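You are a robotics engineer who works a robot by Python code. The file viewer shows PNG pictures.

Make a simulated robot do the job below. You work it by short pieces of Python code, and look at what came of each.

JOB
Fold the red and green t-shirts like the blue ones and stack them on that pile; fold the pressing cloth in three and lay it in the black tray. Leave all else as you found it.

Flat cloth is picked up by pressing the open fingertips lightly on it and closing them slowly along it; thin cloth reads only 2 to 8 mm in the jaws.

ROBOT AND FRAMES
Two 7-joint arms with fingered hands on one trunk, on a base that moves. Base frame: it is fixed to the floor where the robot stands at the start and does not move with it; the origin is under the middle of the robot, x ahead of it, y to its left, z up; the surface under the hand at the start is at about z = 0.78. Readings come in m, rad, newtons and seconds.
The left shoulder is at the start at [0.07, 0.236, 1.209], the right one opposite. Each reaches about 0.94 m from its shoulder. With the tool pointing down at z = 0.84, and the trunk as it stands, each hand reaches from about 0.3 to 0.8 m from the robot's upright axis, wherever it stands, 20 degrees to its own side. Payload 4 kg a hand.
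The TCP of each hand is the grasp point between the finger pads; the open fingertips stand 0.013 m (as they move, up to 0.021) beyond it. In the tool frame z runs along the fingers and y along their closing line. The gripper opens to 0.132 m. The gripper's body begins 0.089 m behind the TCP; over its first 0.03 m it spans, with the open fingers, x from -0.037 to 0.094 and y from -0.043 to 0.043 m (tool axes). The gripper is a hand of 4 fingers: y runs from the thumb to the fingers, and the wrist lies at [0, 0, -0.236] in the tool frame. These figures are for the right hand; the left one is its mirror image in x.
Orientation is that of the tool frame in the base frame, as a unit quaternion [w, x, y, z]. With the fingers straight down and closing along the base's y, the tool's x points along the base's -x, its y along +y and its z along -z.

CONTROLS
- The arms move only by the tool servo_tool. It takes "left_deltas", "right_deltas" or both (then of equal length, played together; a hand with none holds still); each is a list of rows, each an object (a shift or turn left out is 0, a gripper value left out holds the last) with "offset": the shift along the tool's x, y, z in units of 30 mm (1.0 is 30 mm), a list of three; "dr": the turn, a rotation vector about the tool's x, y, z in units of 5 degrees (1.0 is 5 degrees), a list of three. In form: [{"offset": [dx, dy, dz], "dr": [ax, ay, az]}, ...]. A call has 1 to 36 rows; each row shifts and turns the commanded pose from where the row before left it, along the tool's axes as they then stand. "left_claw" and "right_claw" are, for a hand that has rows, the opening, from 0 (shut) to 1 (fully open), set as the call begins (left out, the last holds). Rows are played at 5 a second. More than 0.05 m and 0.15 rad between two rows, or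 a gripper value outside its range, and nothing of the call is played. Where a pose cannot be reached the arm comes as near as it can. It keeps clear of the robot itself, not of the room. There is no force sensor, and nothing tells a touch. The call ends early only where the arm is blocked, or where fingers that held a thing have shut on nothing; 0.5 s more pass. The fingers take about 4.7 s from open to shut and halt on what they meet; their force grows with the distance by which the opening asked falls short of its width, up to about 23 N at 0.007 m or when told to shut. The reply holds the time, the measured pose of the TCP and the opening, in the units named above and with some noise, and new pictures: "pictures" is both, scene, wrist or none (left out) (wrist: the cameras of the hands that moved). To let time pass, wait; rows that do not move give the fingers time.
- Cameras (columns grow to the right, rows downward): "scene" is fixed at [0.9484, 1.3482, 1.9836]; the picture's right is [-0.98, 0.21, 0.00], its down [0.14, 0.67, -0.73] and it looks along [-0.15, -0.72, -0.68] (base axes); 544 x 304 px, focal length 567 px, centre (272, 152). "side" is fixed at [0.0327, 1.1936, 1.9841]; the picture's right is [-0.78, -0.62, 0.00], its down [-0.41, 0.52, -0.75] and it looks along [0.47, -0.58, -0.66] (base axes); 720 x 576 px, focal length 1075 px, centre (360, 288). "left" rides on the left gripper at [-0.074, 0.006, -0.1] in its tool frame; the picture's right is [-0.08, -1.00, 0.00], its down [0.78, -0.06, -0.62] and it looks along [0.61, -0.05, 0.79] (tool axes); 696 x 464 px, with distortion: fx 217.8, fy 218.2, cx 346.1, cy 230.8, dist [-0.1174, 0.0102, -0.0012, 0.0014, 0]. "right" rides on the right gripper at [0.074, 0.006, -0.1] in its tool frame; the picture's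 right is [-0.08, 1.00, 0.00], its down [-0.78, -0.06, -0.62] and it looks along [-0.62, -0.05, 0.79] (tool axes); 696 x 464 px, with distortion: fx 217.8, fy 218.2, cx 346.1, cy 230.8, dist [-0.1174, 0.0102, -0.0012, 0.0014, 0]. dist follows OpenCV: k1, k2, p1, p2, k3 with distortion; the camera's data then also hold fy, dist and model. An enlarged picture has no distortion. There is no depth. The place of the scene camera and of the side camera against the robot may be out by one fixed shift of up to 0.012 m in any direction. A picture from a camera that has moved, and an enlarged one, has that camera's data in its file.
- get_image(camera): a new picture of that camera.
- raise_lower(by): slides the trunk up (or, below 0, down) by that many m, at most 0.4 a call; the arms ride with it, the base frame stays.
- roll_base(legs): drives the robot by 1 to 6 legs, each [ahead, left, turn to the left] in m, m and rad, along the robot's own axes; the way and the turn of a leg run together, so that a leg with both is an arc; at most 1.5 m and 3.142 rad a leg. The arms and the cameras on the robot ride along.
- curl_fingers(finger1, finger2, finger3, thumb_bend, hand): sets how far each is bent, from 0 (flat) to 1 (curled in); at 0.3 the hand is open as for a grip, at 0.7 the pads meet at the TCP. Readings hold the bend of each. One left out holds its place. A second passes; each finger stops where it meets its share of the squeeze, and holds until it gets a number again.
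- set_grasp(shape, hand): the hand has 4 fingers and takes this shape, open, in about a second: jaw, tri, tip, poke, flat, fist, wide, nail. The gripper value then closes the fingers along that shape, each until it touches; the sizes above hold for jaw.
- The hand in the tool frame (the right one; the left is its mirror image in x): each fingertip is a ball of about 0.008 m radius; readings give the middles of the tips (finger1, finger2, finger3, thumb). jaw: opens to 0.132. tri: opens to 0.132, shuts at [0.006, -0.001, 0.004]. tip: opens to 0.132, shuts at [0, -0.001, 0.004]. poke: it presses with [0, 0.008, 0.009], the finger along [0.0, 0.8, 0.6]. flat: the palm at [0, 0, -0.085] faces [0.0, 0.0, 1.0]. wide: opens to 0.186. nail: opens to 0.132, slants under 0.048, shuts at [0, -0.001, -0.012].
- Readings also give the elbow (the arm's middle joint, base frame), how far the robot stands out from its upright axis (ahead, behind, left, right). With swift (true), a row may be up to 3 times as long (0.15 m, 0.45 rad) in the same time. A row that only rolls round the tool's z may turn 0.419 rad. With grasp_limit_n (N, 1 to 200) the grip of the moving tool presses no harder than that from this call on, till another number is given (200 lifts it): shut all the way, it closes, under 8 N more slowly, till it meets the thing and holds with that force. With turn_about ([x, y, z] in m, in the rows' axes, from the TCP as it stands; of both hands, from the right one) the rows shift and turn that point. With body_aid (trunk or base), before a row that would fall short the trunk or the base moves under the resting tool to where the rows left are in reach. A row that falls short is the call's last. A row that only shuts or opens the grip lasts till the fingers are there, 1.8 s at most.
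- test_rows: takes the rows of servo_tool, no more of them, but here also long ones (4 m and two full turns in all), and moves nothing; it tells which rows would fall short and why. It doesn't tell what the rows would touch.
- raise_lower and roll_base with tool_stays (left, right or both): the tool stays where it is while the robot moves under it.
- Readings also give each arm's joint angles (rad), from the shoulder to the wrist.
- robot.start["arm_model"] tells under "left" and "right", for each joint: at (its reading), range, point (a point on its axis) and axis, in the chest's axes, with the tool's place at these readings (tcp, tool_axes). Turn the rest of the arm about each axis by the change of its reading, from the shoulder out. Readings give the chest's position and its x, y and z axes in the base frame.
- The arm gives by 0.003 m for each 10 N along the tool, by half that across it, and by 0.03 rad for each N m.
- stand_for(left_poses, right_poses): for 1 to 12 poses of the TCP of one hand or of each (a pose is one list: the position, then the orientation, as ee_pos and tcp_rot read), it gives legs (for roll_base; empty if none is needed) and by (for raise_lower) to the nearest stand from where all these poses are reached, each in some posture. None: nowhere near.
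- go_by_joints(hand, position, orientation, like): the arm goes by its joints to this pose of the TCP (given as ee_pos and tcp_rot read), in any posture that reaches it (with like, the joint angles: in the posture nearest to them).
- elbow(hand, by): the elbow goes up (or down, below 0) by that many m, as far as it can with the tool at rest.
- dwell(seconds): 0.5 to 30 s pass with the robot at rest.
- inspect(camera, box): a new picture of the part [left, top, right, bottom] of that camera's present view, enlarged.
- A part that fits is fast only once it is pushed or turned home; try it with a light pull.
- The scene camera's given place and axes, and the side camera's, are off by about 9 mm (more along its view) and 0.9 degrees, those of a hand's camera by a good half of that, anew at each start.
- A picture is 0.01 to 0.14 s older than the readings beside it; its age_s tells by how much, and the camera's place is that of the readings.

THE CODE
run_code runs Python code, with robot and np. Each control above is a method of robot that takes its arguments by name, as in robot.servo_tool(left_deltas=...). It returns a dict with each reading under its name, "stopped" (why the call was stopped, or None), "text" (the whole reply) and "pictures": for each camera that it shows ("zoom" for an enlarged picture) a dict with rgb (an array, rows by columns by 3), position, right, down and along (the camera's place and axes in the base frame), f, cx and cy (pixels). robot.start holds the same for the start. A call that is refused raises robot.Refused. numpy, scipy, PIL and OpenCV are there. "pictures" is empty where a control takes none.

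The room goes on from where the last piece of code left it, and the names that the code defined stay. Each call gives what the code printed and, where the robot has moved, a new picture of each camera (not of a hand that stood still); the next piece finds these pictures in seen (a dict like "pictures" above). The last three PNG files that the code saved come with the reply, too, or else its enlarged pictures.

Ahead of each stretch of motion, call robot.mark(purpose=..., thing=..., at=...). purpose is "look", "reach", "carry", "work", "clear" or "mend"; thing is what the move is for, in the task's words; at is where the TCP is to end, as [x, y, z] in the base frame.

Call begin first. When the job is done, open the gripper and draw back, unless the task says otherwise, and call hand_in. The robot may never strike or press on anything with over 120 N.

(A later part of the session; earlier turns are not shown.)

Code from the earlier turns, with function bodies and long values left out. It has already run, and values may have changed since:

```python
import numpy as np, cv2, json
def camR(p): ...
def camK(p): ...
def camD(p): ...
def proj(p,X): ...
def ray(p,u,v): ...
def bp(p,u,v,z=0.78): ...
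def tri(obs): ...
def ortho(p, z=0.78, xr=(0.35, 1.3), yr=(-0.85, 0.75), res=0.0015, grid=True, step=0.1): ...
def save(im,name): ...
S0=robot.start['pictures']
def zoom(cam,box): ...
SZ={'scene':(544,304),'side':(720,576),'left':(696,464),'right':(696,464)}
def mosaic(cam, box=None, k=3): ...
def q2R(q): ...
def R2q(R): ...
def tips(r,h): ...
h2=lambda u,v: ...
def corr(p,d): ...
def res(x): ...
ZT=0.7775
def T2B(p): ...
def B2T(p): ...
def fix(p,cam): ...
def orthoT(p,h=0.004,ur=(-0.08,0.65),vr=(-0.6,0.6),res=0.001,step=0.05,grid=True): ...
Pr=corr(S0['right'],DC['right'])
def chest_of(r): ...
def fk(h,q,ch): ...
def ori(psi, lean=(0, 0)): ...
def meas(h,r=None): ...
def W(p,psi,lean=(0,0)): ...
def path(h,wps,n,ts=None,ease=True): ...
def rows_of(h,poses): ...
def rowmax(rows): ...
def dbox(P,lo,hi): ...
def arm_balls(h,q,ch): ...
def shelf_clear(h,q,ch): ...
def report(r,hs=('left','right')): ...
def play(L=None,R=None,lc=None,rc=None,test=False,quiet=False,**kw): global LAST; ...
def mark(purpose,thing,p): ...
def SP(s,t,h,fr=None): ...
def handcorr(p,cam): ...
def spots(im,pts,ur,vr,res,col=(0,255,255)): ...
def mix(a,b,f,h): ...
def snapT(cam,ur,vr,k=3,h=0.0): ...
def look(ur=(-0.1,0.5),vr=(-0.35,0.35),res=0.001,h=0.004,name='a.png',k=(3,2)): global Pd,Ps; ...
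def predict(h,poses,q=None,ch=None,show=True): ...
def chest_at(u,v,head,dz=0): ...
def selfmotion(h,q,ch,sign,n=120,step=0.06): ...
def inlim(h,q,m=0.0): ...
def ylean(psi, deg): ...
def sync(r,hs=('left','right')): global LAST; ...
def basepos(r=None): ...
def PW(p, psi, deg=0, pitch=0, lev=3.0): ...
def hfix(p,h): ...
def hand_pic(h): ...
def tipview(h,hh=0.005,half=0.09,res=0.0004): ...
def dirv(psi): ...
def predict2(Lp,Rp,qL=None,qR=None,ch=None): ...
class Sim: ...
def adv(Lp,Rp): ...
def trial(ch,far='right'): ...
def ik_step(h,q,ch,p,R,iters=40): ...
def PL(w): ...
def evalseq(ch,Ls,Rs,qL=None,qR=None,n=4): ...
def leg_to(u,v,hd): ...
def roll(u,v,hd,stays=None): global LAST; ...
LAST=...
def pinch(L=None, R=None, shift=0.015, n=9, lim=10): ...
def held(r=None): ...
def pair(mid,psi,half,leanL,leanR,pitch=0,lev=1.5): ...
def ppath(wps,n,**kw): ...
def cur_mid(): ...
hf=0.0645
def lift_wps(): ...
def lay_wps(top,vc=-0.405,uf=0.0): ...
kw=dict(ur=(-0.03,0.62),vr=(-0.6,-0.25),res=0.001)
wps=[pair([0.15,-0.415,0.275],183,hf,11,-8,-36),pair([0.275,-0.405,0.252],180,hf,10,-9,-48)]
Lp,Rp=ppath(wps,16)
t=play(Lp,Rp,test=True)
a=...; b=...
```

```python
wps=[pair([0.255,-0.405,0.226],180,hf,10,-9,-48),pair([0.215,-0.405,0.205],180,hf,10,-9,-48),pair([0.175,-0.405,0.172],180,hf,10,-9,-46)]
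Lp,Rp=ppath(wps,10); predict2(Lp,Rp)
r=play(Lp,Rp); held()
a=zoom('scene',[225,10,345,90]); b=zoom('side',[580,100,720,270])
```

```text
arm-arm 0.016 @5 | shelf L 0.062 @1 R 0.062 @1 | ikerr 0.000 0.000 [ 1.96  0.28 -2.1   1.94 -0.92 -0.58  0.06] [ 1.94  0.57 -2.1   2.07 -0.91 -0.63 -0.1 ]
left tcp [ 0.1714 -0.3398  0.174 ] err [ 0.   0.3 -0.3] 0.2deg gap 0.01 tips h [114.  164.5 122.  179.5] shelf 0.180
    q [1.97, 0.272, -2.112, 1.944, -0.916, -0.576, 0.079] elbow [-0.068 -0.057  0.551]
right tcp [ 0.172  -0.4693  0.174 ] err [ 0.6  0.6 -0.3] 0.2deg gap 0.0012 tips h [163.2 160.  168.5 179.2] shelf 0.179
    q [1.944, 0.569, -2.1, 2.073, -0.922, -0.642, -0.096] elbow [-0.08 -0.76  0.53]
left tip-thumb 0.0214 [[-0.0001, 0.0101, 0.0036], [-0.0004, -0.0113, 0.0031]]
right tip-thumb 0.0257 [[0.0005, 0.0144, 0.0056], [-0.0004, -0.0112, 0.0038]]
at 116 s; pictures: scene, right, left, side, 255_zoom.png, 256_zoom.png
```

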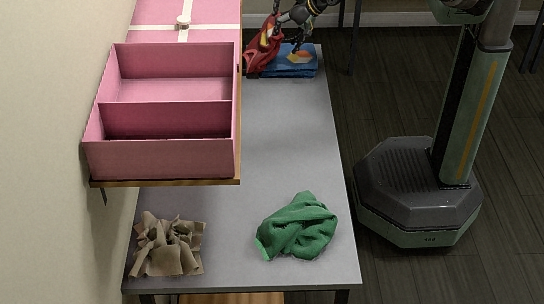

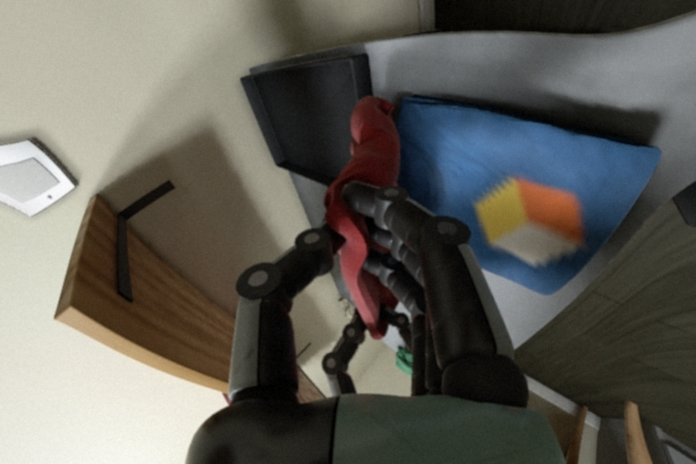

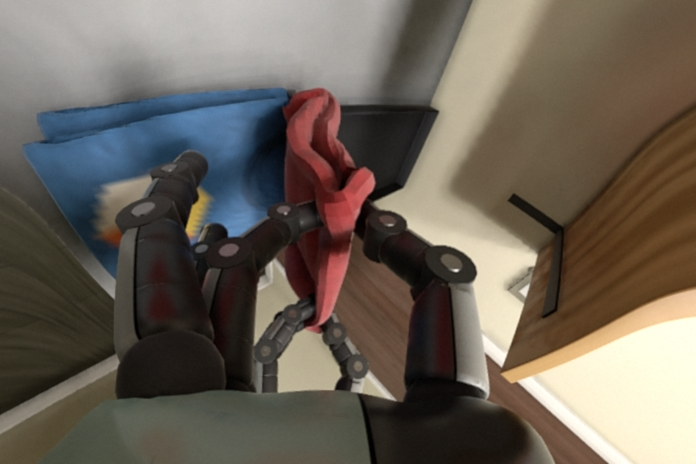

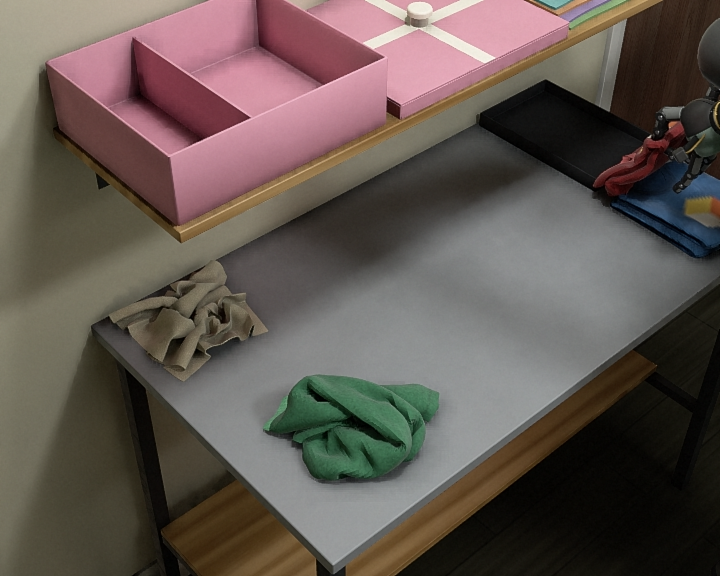

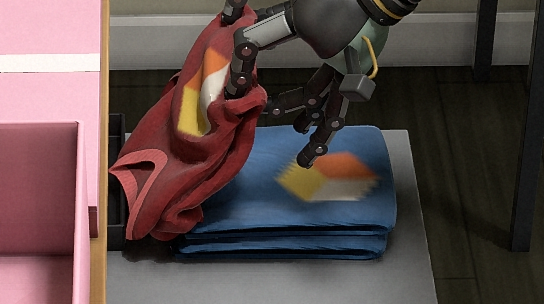

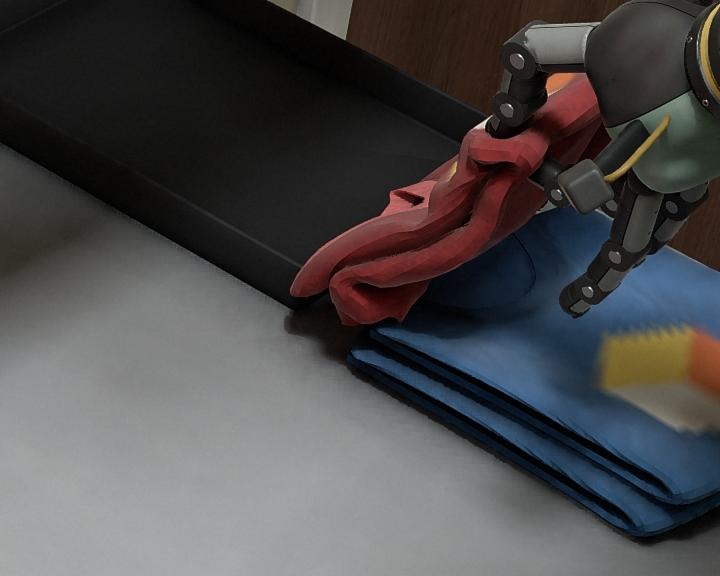

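```python
wps=[pair([0.122,-0.405,0.135],180,hf,10,-9,-37),pair([0.086,-0.405,0.102],180,hf,10,-9,-31),pair([0.062,-0.405,0.075],180,hf,10,-9,-30)]
Lp,Rp=ppath(wps,12); predict2(Lp,Rp); t=play(Lp,Rp,test=True)
r=play(Lp,Rp); held()
a=zoom('scene',[235,20,335,90]); b=zoom('side',[590,130,720,270])
```

```text
arm-arm 0.017 @1 | shelf L 0.181 @1 R 0.181 @1 | ikerr 0.000 0.000 [ 1.85  0.28 -2.14  2.08 -0.91 -0.51  0.14] [ 1.82  0.58 -2.15  2.2  -0.93 -0.57 -0.02]
[array([0.015, 0.037]), array([0.015, 0.037])]
every row is in reach
left fingertips at the last pose, as now bent (base frame): [[0.417, -0.266, 0.813], [0.474, -0.292, 0.848], [0.411, -0.311, 0.82], [0.493, -0.294, 0.859]]
right fingertips at the last pose, as now bent (base frame): [[0.456, -0.443, 0.846], [0.451, -0.418, 0.845], [0.461, -0.397, 0.851], [0.472, -0.423, 0.857]]
left tcp [ 0.0594 -0.3392  0.0781] err [ 0.3  0.8 -0.1] 0.3deg gap 0.01 tips h [34.6 70.2 42.3 80.7] shelf 0.294
    q [1.841, 0.276, -2.133, 2.082, -0.93, -0.518, 0.159] elbow [-0.055 -0.055  0.509]
right tcp [ 0.0597 -0.4692  0.0775] err [ 0.6  0.8 -0.7] 0.3deg gap 0.0012 tips h [66.6 65.9 72.9 78.7] shelf 0.292
    q [1.815, 0.583, -2.14, 2.208, -0.935, -0.586, -0.01] elbow [-0.071 -0.764  0.489]
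left tip-thumb 0.0214 [[-0.0001, 0.0101, 0.0036], [-0.0004, -0.0113, 0.0031]]
right tip-thumb 0.0241 [[-0.0001, 0.0139, 0.0058], [0.0005, -0.0101, 0.004]]
at 119 s; pictures: scene, right, left, side, 260_zoom.png, 261_zoom.png
```

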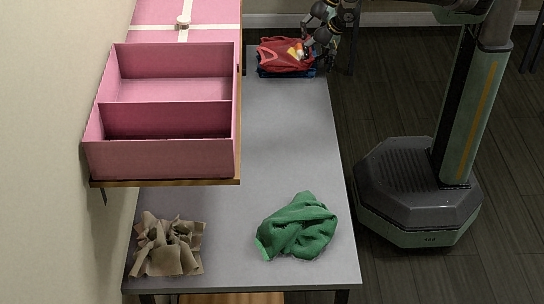

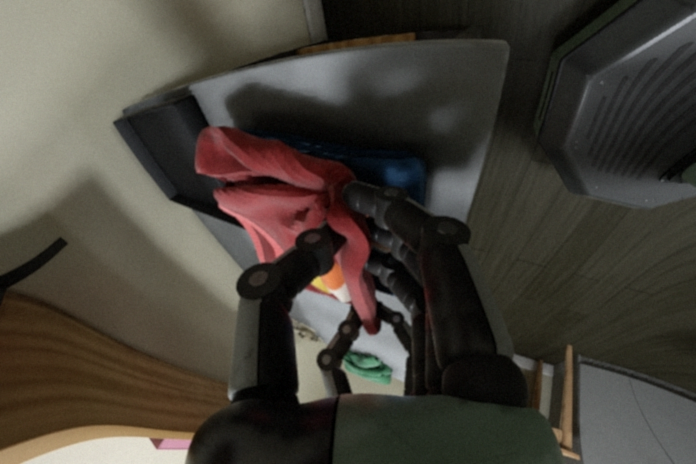

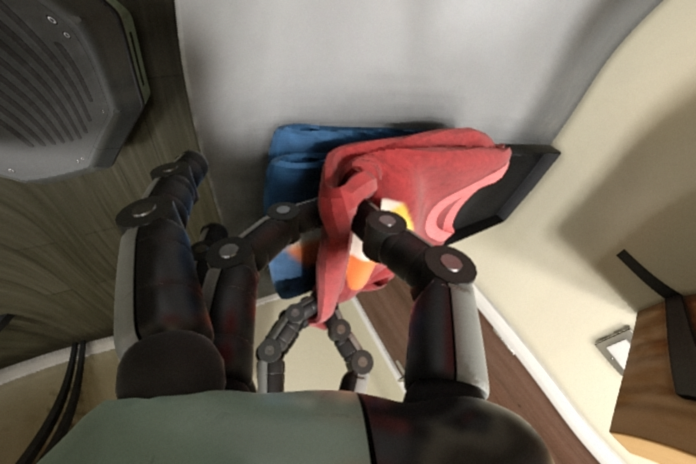

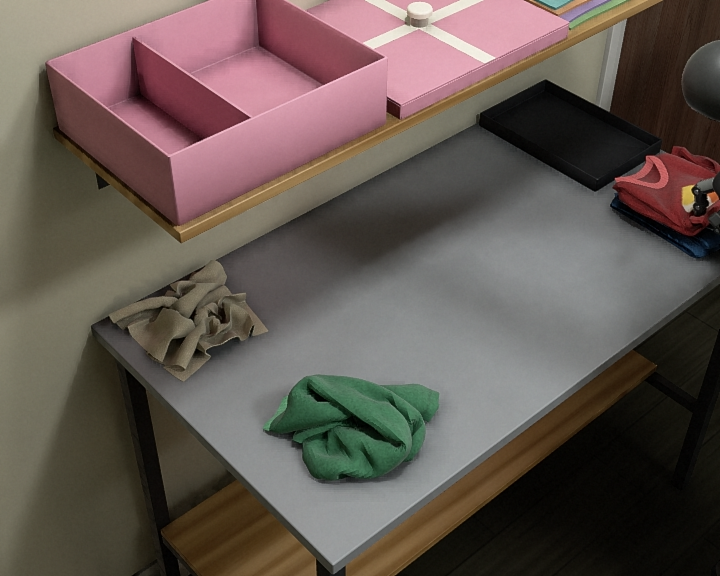

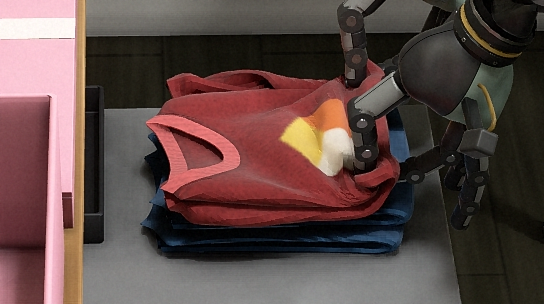

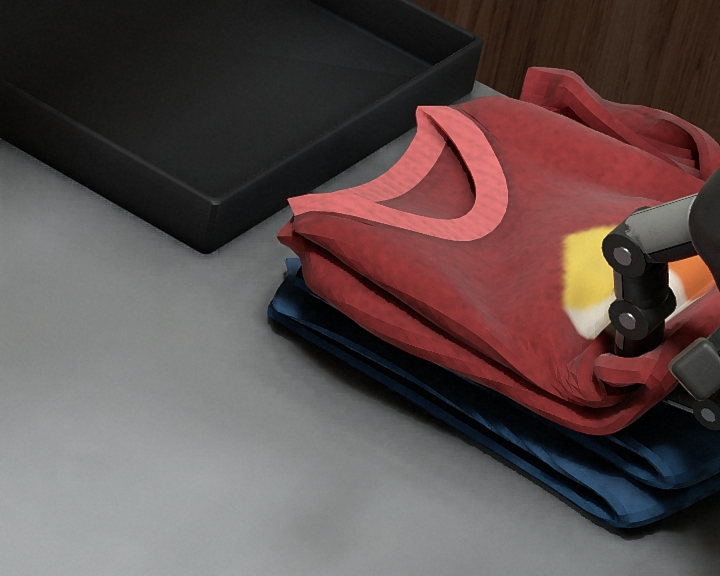

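```python
kw=dict(ur=(-0.02,0.3),vr=(-0.6,-0.27),res=0.0007)
pa=fix(a,'scene'); pb=fix(b,'side')
for nm,u1,u2 in [('hem corner',(168,80),(530,69)),('collar R',(147,122),(417,107)),('collar L',(161,189),(288,200))]:
    X,e=tri([(pa,*u1),(pb,*u2)]); print(nm,B2T(X),np.round(e,4))
save(np.hstack([orthoT(pa,0.06,**kw),orthoT(hand_pic('right'),0.06,**kw),orthoT(hand_pic('left'),0.06,**kw)]),'a.png')
z=zoom('right',[170,100,440,340]); save(z['rgb'],'b.png')
```

```text
hem corner [ 0.2328 -0.4865  0.0672] [0.0008 0.0008]
collar R [ 0.2517 -0.4296  0.0622] [0.0004 0.0004]
collar L [ 0.2417 -0.3234  0.0672] [0.0001 0.0001]
at 119 s; pictures: a.png, b.png
```

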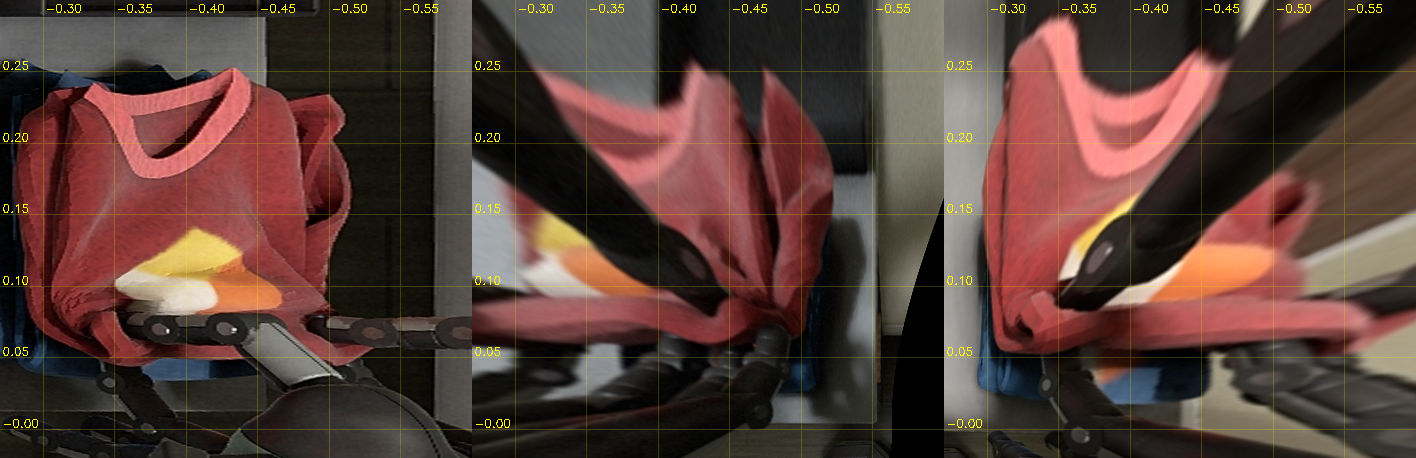

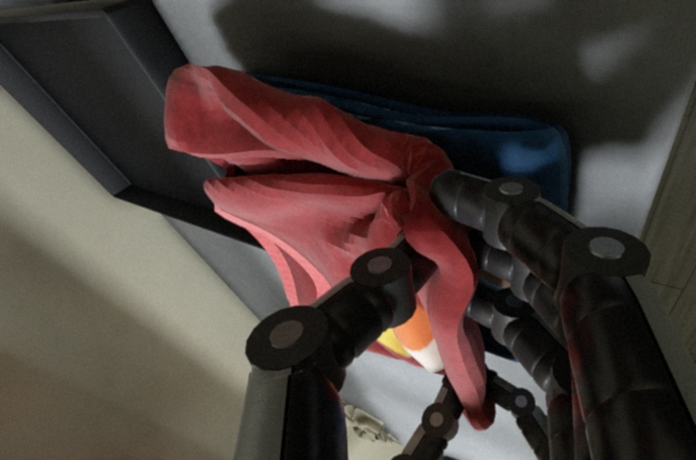

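```python
wps=[pair([0.055,-0.405,0.076],180,hf,10,-9,-28),pair([0.02,-0.405,0.08],180,hf,10,-9,-22),pair([-0.03,-0.405,0.10],180,hf+0.01,10,-9,-12),pair([-0.045,-0.405,0.15],180,hf+0.03,8,-7,-5)]
Lp,Rp=ppath(wps,16,ts=[0,5,9,13,16],ease=False); predict2(Lp,Rp); t=play(Lp,Rp,test=True)
if 'every row' in t['text']:
    mark('clear','red t-shirt',[-0.045,-0.5,0.15])
    r=play(Lp,Rp,lc=0.04,rc=0.04)
    a=zoom('scene',[235,20,335,90]); b=zoom('side',[590,130,720,270])
    kw=dict(ur=(-0.02,0.3),vr=(-0.6,-0.27),res=0.0007)
    save(np.hstack([orthoT(fix(a,'scene'),0.06,**kw),orthoT(hand_pic('right'),0.06,**kw),orthoT(hand_pic('left'),0.06,**kw)]),'a.png'); save(a['rgb'],'b.png'); save(b['rgb'],'c.png')
```

```text
arm-arm 0.025 @1 | shelf L 0.292 @2 R 0.288 @2 | ikerr 0.000 0.000 [ 2.03  0.45 -1.98  2.22 -1.04  0.12  0.17] [ 2.05  0.71 -2.02  2.34 -1.12  0.11  0.04]
[array([0.023, 0.044]), array([0.023, 0.044])]
every row is in reach
left fingertips at the last pose, as now bent (base frame): [[0.309, -0.212, 0.921], [0.372, -0.245, 0.927], [0.302, -0.257, 0.926], [0.394, -0.248, 0.929]]
right fingertips at the last pose, as now bent (base frame): [[0.344, -0.455, 0.923], [0.338, -0.431, 0.924], [0.349, -0.41, 0.929], [0.362, -0.435, 0.928]]
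left tcp [-0.0455 -0.3087  0.1539] err [ 0.7  1.2 -0.2] 0.2deg gap 0.04 tips h [157.3 147.5 163.4 152.2] shelf 0.308
    q [2.026, 0.45, -1.969, 2.234, -1.04, 0.122, 0.176] elbow [-0.094  0.001  0.566]
right tcp [-0.0457 -0.4992  0.1539] err [ 0.6  0.8 -0.2] 0.3deg gap 0.0402 tips h [144.4 147.1 149.7 151.7] shelf 0.308
    q [2.063, 0.714, -2.028, 2.349, -1.11, 0.106, 0.059] elbow [-0.117 -0.803  0.554]
at 123 s; pictures: scene, right, left, side, a.png, b.png, c.png
```

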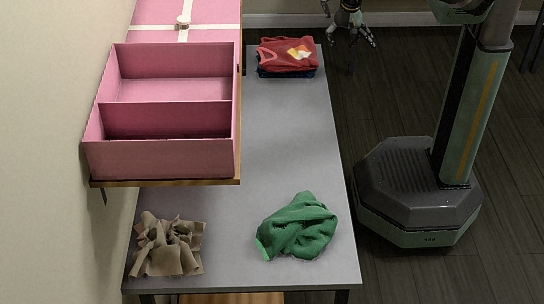

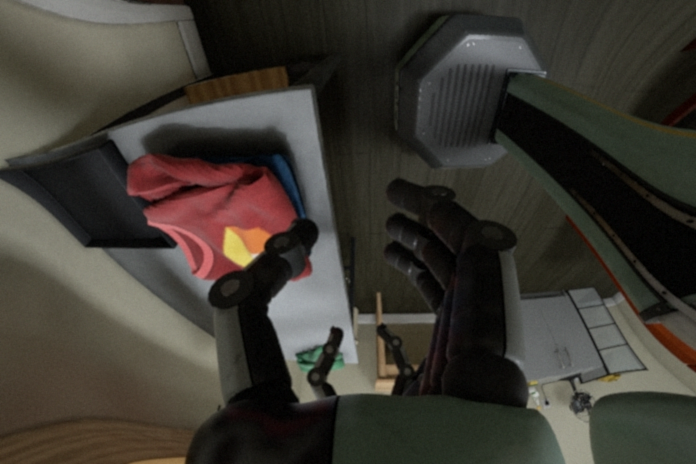

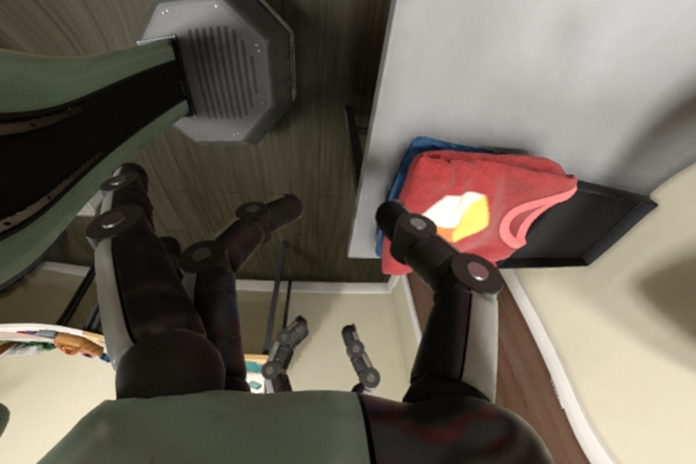

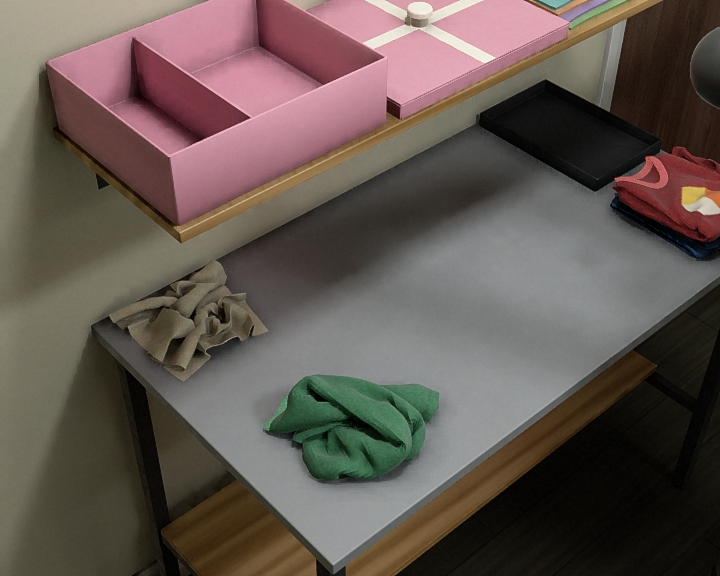

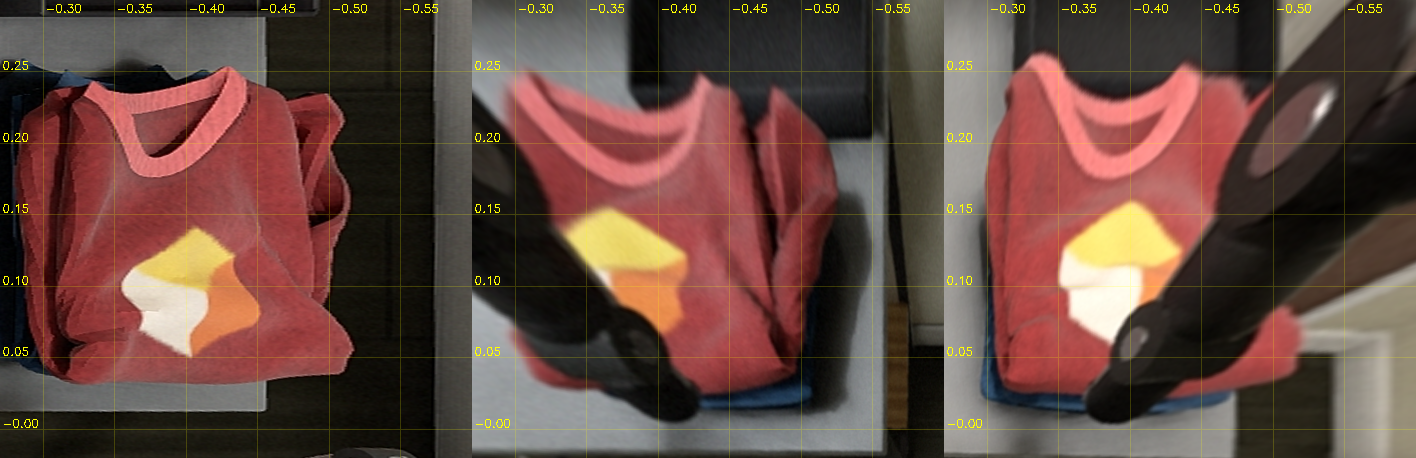

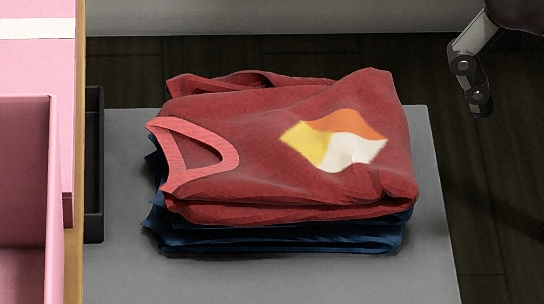

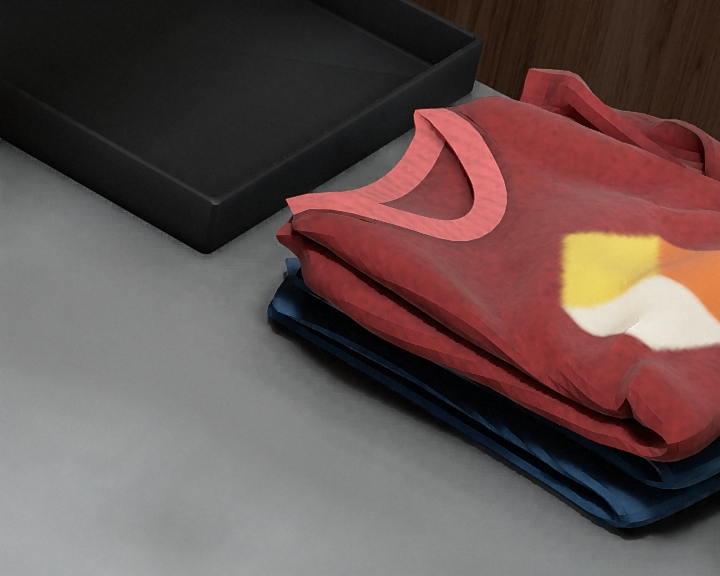

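```python
z=zoom('right',[110,130,330,290]); save(z['rgb'],'a.png')
Gs=snapT('scene',(0.03,0.33),(0.2,0.52),6); Gd=snapT('side',(0.03,0.33),(0.2,0.52),4)
save(Gs['rgb'],'b.png'); save(Gd['rgb'],'c.png')
```

```text
at 123 s; pictures: a.png, b.png, c.png
```

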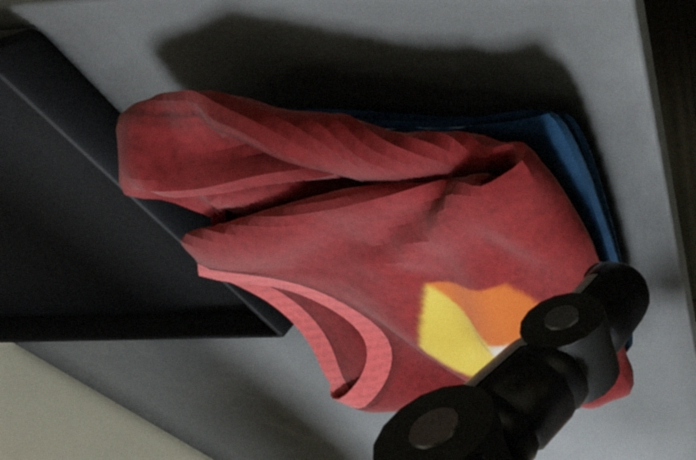

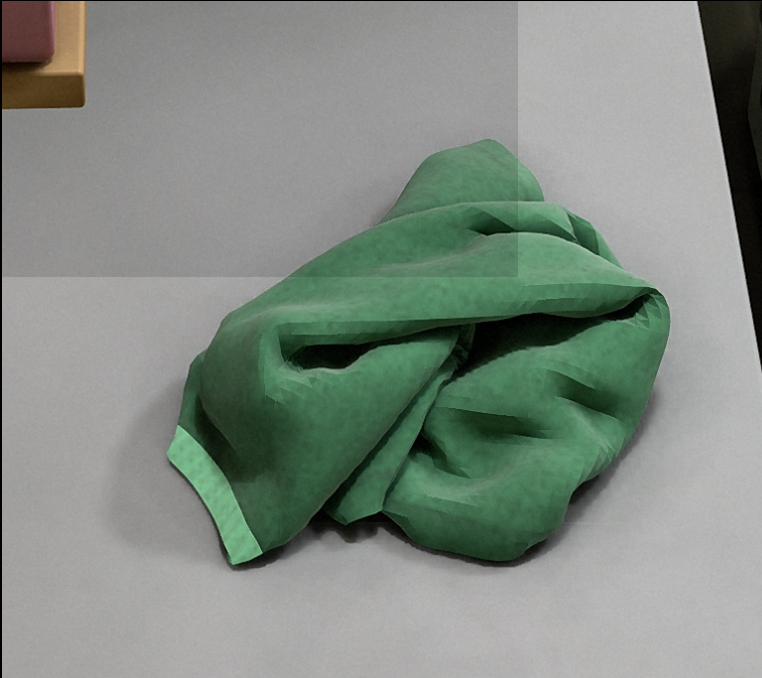

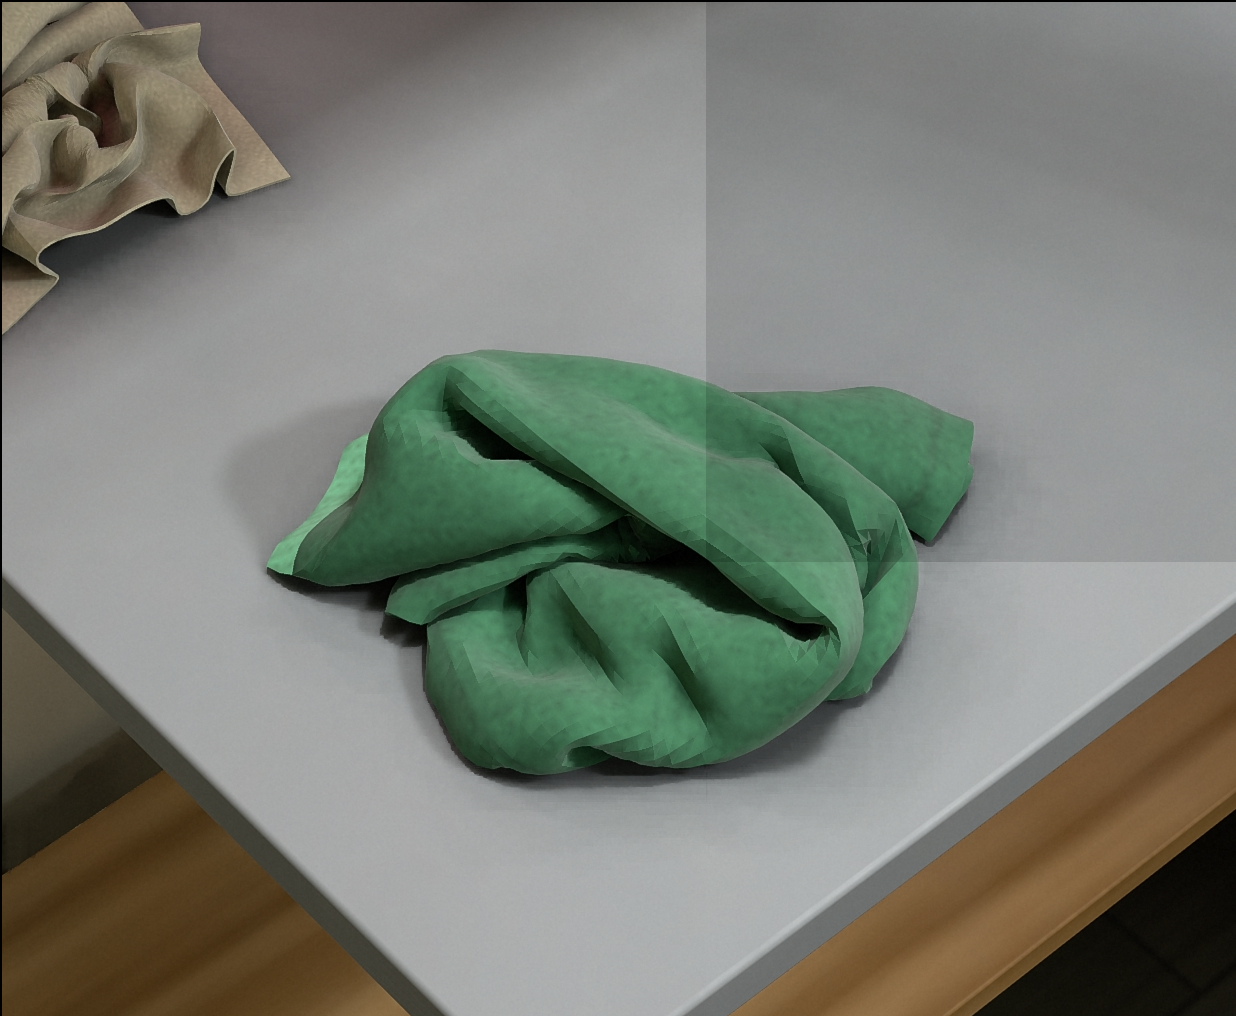

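```python
def sq(vl,vr,h): return PW([0.165,vl,h+0.003],180,4,6,lev=1.5),PW([0.17,vr,h],197,0,0,lev=1.5)
wps=[(PW([0.08,-0.285,0.125],180,5,3),PW([0.08,-0.54,0.125],190,-3,0)),sq(-0.272,-0.558,0.075),sq(-0.278,-0.548,0.055),sq(-0.314,-0.502,0.056)]
Lp,Rp=ppath(wps,24,ts=[0,5,10,13,21]); predict2(Lp,Rp); t=play(Lp,Rp,test=True)
if 'every row' in t['text']:
    mark('work','red t-shirt',[0.17,-0.502,0.06])
    r=play(Lp,Rp,lc=0.06,rc=0.06)
    a=zoom('scene',[235,20,335,90]); z=zoom('right',[180,110,520,340]); z=zoom('left',[180,110,520,340])
```

```text
arm-arm 0.056 @24 | shelf L 0.058 @11 R 0.077 @11 | ikerr 0.000 0.000 [ 1.75 -0.01 -2.28  1.   -1.03  0.67 -0.51] [ 1.8   0.25 -2.24  1.28 -1.06  0.4  -0.79]
[array([0.027, 0.033]), array([0.028, 0.044])]
every row is in reach
left fingertips at the last pose, as now bent (base frame): [[0.494, -0.243, 0.866], [0.561, -0.279, 0.839], [0.488, -0.288, 0.868], [0.618, -0.288, 0.833]]
right fingertips at the last pose, as now bent (base frame): [[0.539, -0.498, 0.833], [0.536, -0.475, 0.833], [0.533, -0.452, 0.833], [0.594, -0.467, 0.833]]
left tcp [ 0.1653 -0.3126  0.0631] err [ 0.8  1.1 -0.2] 0.2deg gap 0.0592 tips h [87.7 63.1 90.2 54. ] shelf 0.068
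    q [1.747, 0.007, -2.231, 1.018, -1.079, 0.627, -0.524] elbow [-0.041 -0.146  0.473]
right tcp [ 0.1697 -0.5018  0.0596] err [ 0.6  0.5 -0.6] 0.3deg gap 0.0596 tips h [55.7 56.3 56.1 54.7] shelf 0.085
    q [1.782, 0.283, -2.18, 1.295, -1.105, 0.353, -0.81] elbow [-0.037 -0.667  0.486]
at 128 s; pictures: scene, right, left, side, 286_zoom.png, 287_zoom.png, 288_zoom.png
```

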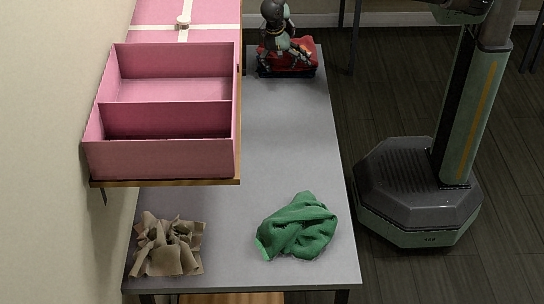

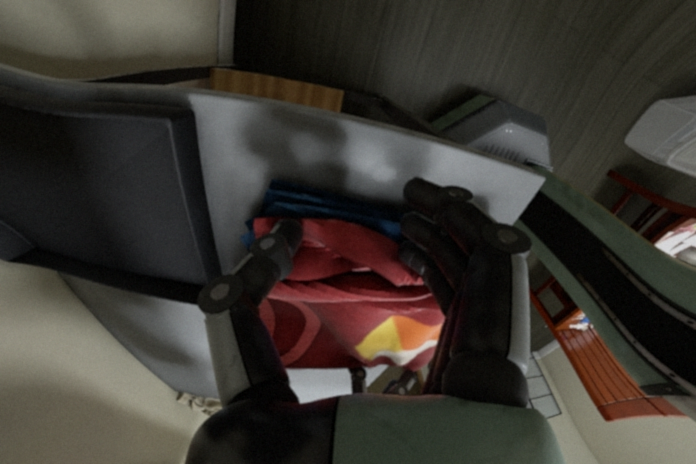

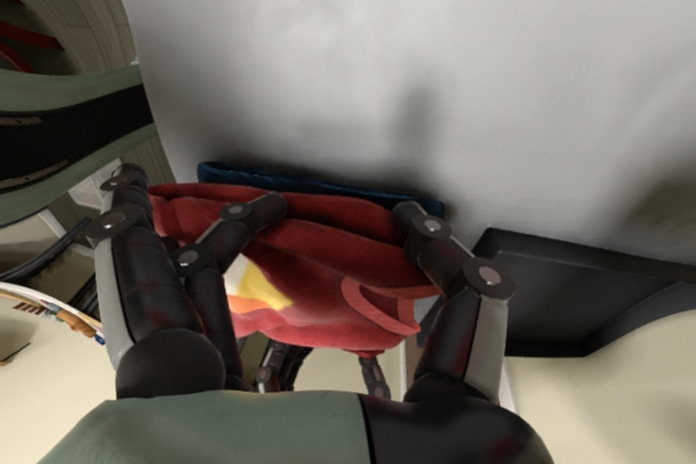

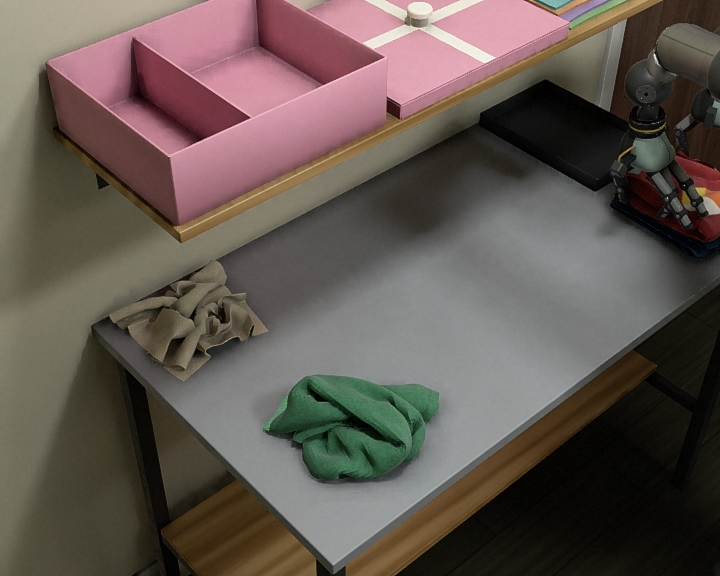

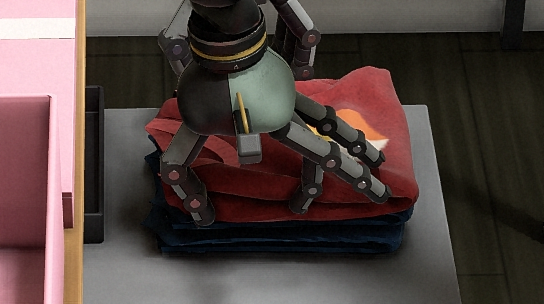

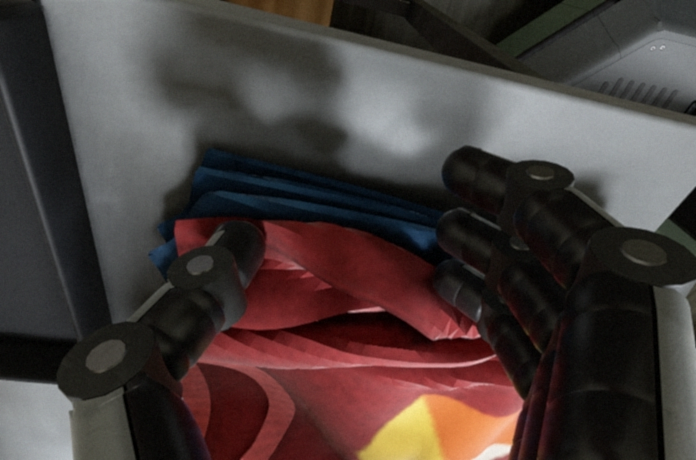

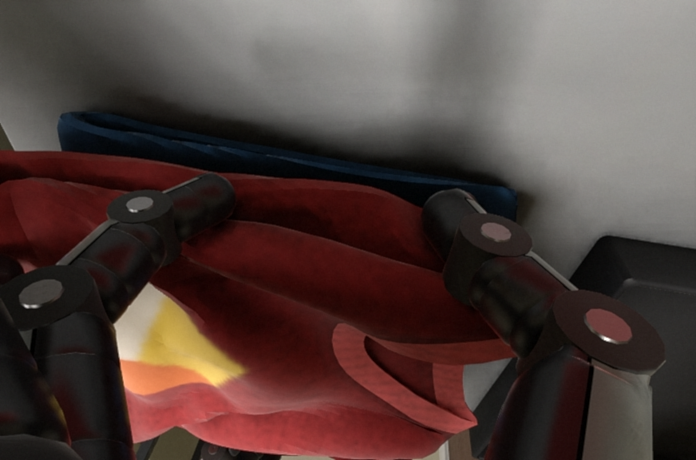

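```python
wps=[sq(-0.316,-0.493,0.057),sq(-0.295,-0.52,0.07),(PW([0.10,-0.26,0.14],180,5,0),PW([0.10,-0.54,0.14],190,-3,0)),(PW([0.02,-0.22,0.17],180,5,-5),PW([0.02,-0.53,0.17],185,-3,-5))]
Lp,Rp=ppath(wps,14,ts=[0,3,6,10,14],ease=False); predict2(Lp,Rp)
mark('clear','red t-shirt',[0.02,-0.53,0.17])
r=play(Lp,Rp)
a=zoom('scene',[235,20,335,90]); kw=dict(ur=(-0.02,0.3),vr=(-0.6,-0.27),res=0.0007)
save(np.hstack([orthoT(fix(a,'scene'),0.055,**kw),orthoT(hand_pic('right'),0.055,**kw),orthoT(hand_pic('left'),0.055,**kw)]),'a.png'); save(a['rgb'],'b.png')
print('rack foot',B2T(bp(Pr,*h2(1190,215),0)),B2T(bp(S0['left'],131,57,0)),B2T(tri([(Pr,*h2(1190,215)),(S0['left'],131,57)])[0]))
print('bin',B2T(bp(Pr,*h2(1215,318),0)))
save(np.hstack([orthoT(S0['left'],-ZT,(-1.6,0.7),(-0.3,1.9),0.004,0.2),orthoT(Pr,-ZT,(-1.6,0.7),(-0.3,1.9),0.004,0.2)]),'c.png')
```

```text
arm-arm 0.045 @3 | shelf L 0.060 @6 R 0.079 @6 | ikerr 0.000 0.000 [ 2.07  0.62 -2.03  2.06 -1.15  0.26 -0.18] [ 2.05  0.7  -1.99  2.09 -1.24  0.24 -0.27]
left tcp [ 0.0183 -0.2185  0.175 ] err [-0.5  1.1  0.9] 0.3deg gap 0.0594 tips h [182.9 169.1 186.3 172.5] shelf 0.238
    q [2.075, 0.618, -2.032, 2.063, -1.152, 0.267, -0.173] elbow [-0.123  0.053  0.565]
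right tcp [ 0.0185 -0.5302  0.1736] err [-0.3  0.1 -0.6] 0.3deg gap 0.0596 tips h [166.4 168.1 169.1 171.1] shelf 0.237
    q [2.044, 0.702, -1.986, 2.098, -1.248, 0.236, -0.264] elbow [-0.113 -0.798  0.551]
rack foot [-0.148   1.2833 -0.7775] [-0.13    1.2996 -0.7775] [-0.1428  1.3504 -0.8324]
bin [ 0.1017  1.616  -0.7775]
at 132 s; pictures: scene, right, left, side, a.png, b.png, c.png
```

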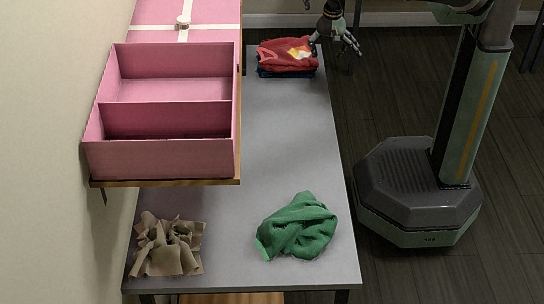

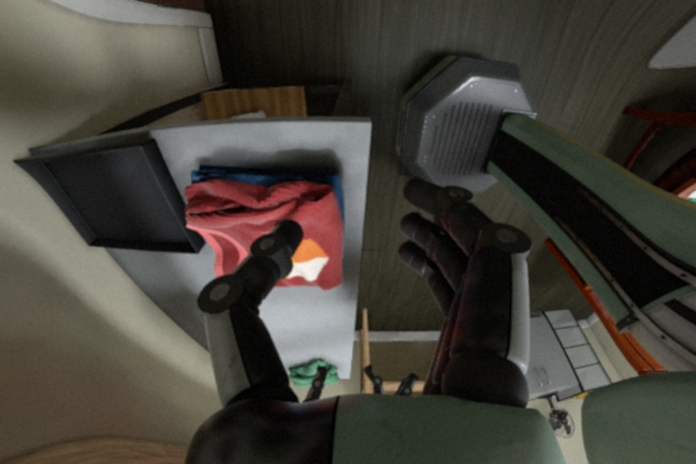

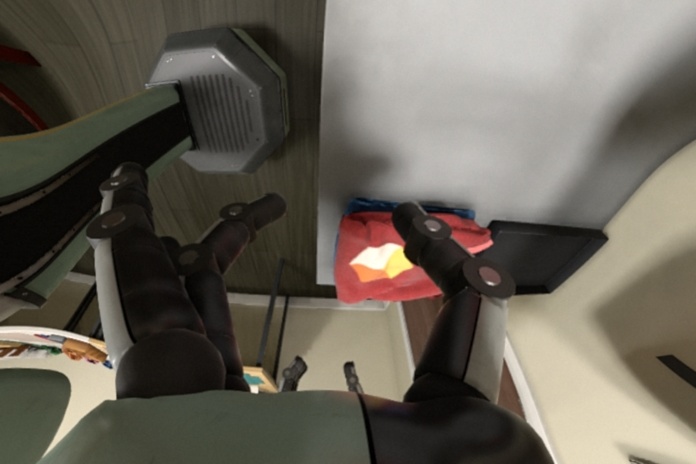

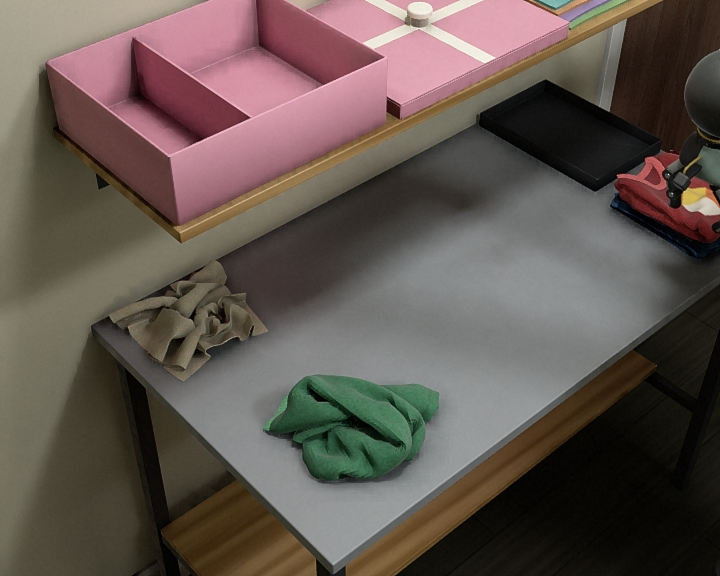

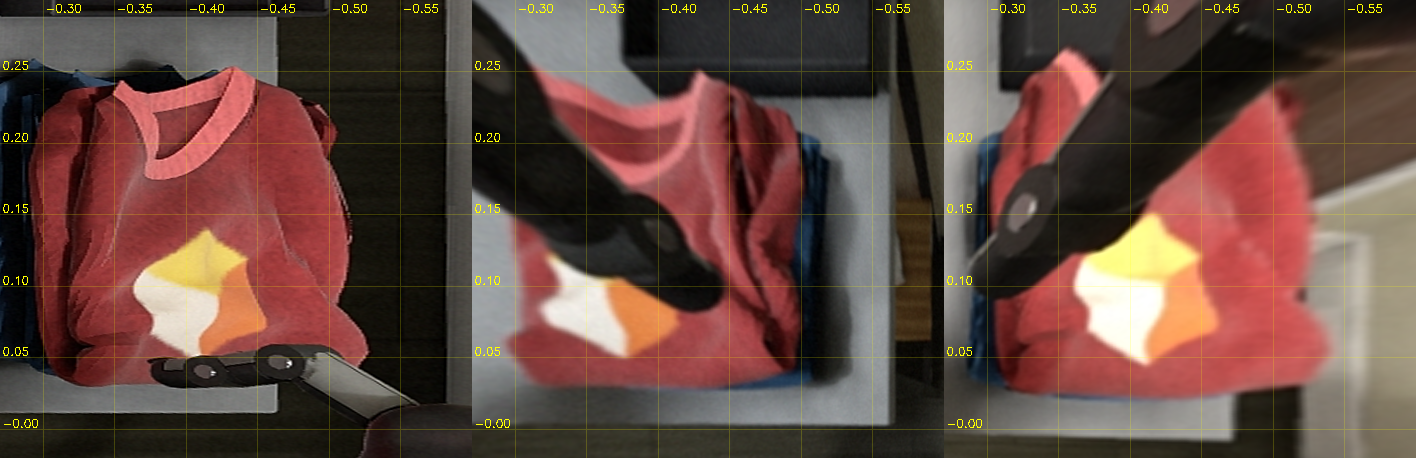

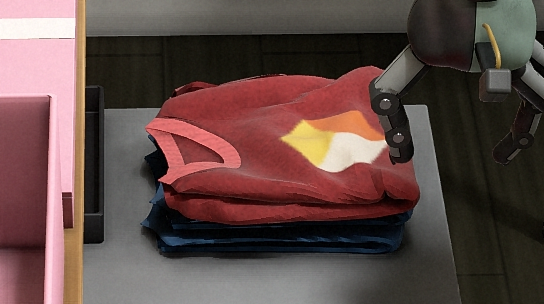

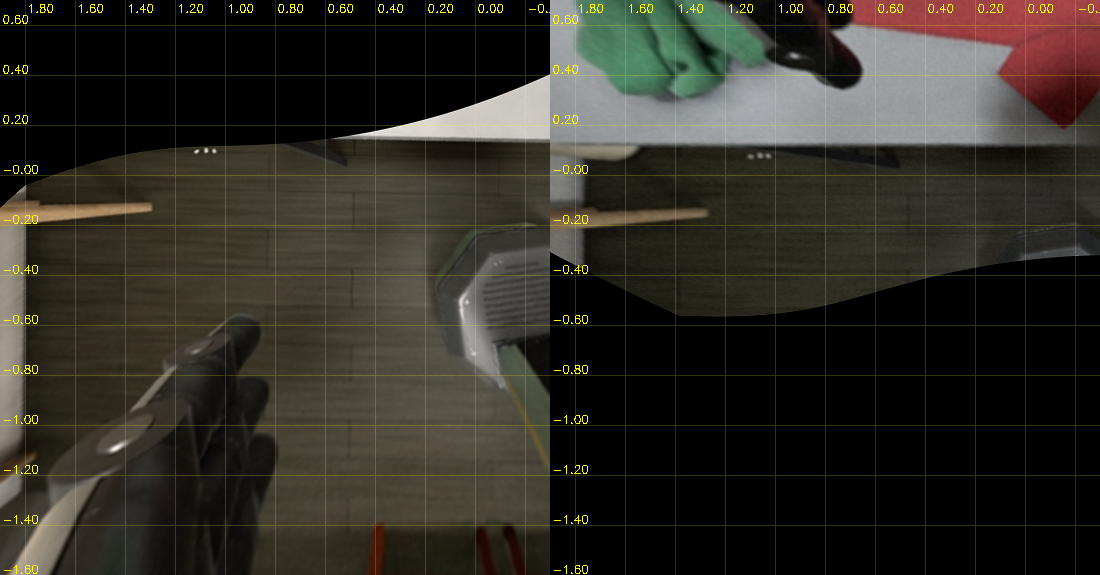

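```python
print(basepos(),LAST['clock'])
mark('reach','green t-shirt',[0.2,0.42,0.06])
r=roll(-0.44,0.33,0)
pl_=hand_pic('left'); pr_=hand_pic('right')
def zoom_at(cam,p,half):
    pic=robot.get_image(camera=cam)['pictures'][cam]; pic=fix(pic,cam) if cam in ('scene','side') else hfix(pic,cam)
    c=T2B(p); uv=proj(pic,[c+d*half for d in np.vstack([np.eye(3),-np.eye(3)])*[1,1,0.5]]); Wd,Hh=SZ[cam]
    z=zoom(cam,[max(0,uv[:,0].min()),max(0,uv[:,1].min()),min(Wd,uv[:,0].max()),min(Hh,uv[:,1].max())])
    return fix(z,cam) if cam in ('scene','side') else hfix(z,cam)
zl=zoom_at('left',[0.17,0.37,0.03],0.17); zr=zoom_at('right',[0.17,0.37,0.03],0.17)
```

```text
[-0.4504 -0.3667  1.3232] 132.3
base [-0.4437  0.3283  0.4064]
left tcp [0.0275 0.4704 0.1751] err [0. 0. 0.] 0.0deg gap 0.0594 tips h [183.  169.2 186.2 172.6] shelf 0.228
    q [2.075, 0.618, -2.032, 2.063, -1.152, 0.267, -0.173] elbow [-0.109  0.745  0.565]
right tcp [0.0229 0.1587 0.1737] err [0. 0. 0.] 0.0deg gap 0.0596 tips h [166.5 168.3 169.2 171.2] shelf 0.233
    q [2.044, 0.703, -1.986, 2.098, -1.25, 0.236, -0.264] elbow [-0.113 -0.107  0.55 ]
at 136 s; pictures: scene, right, left, side, 299_zoom.png, 301_zoom.png
```

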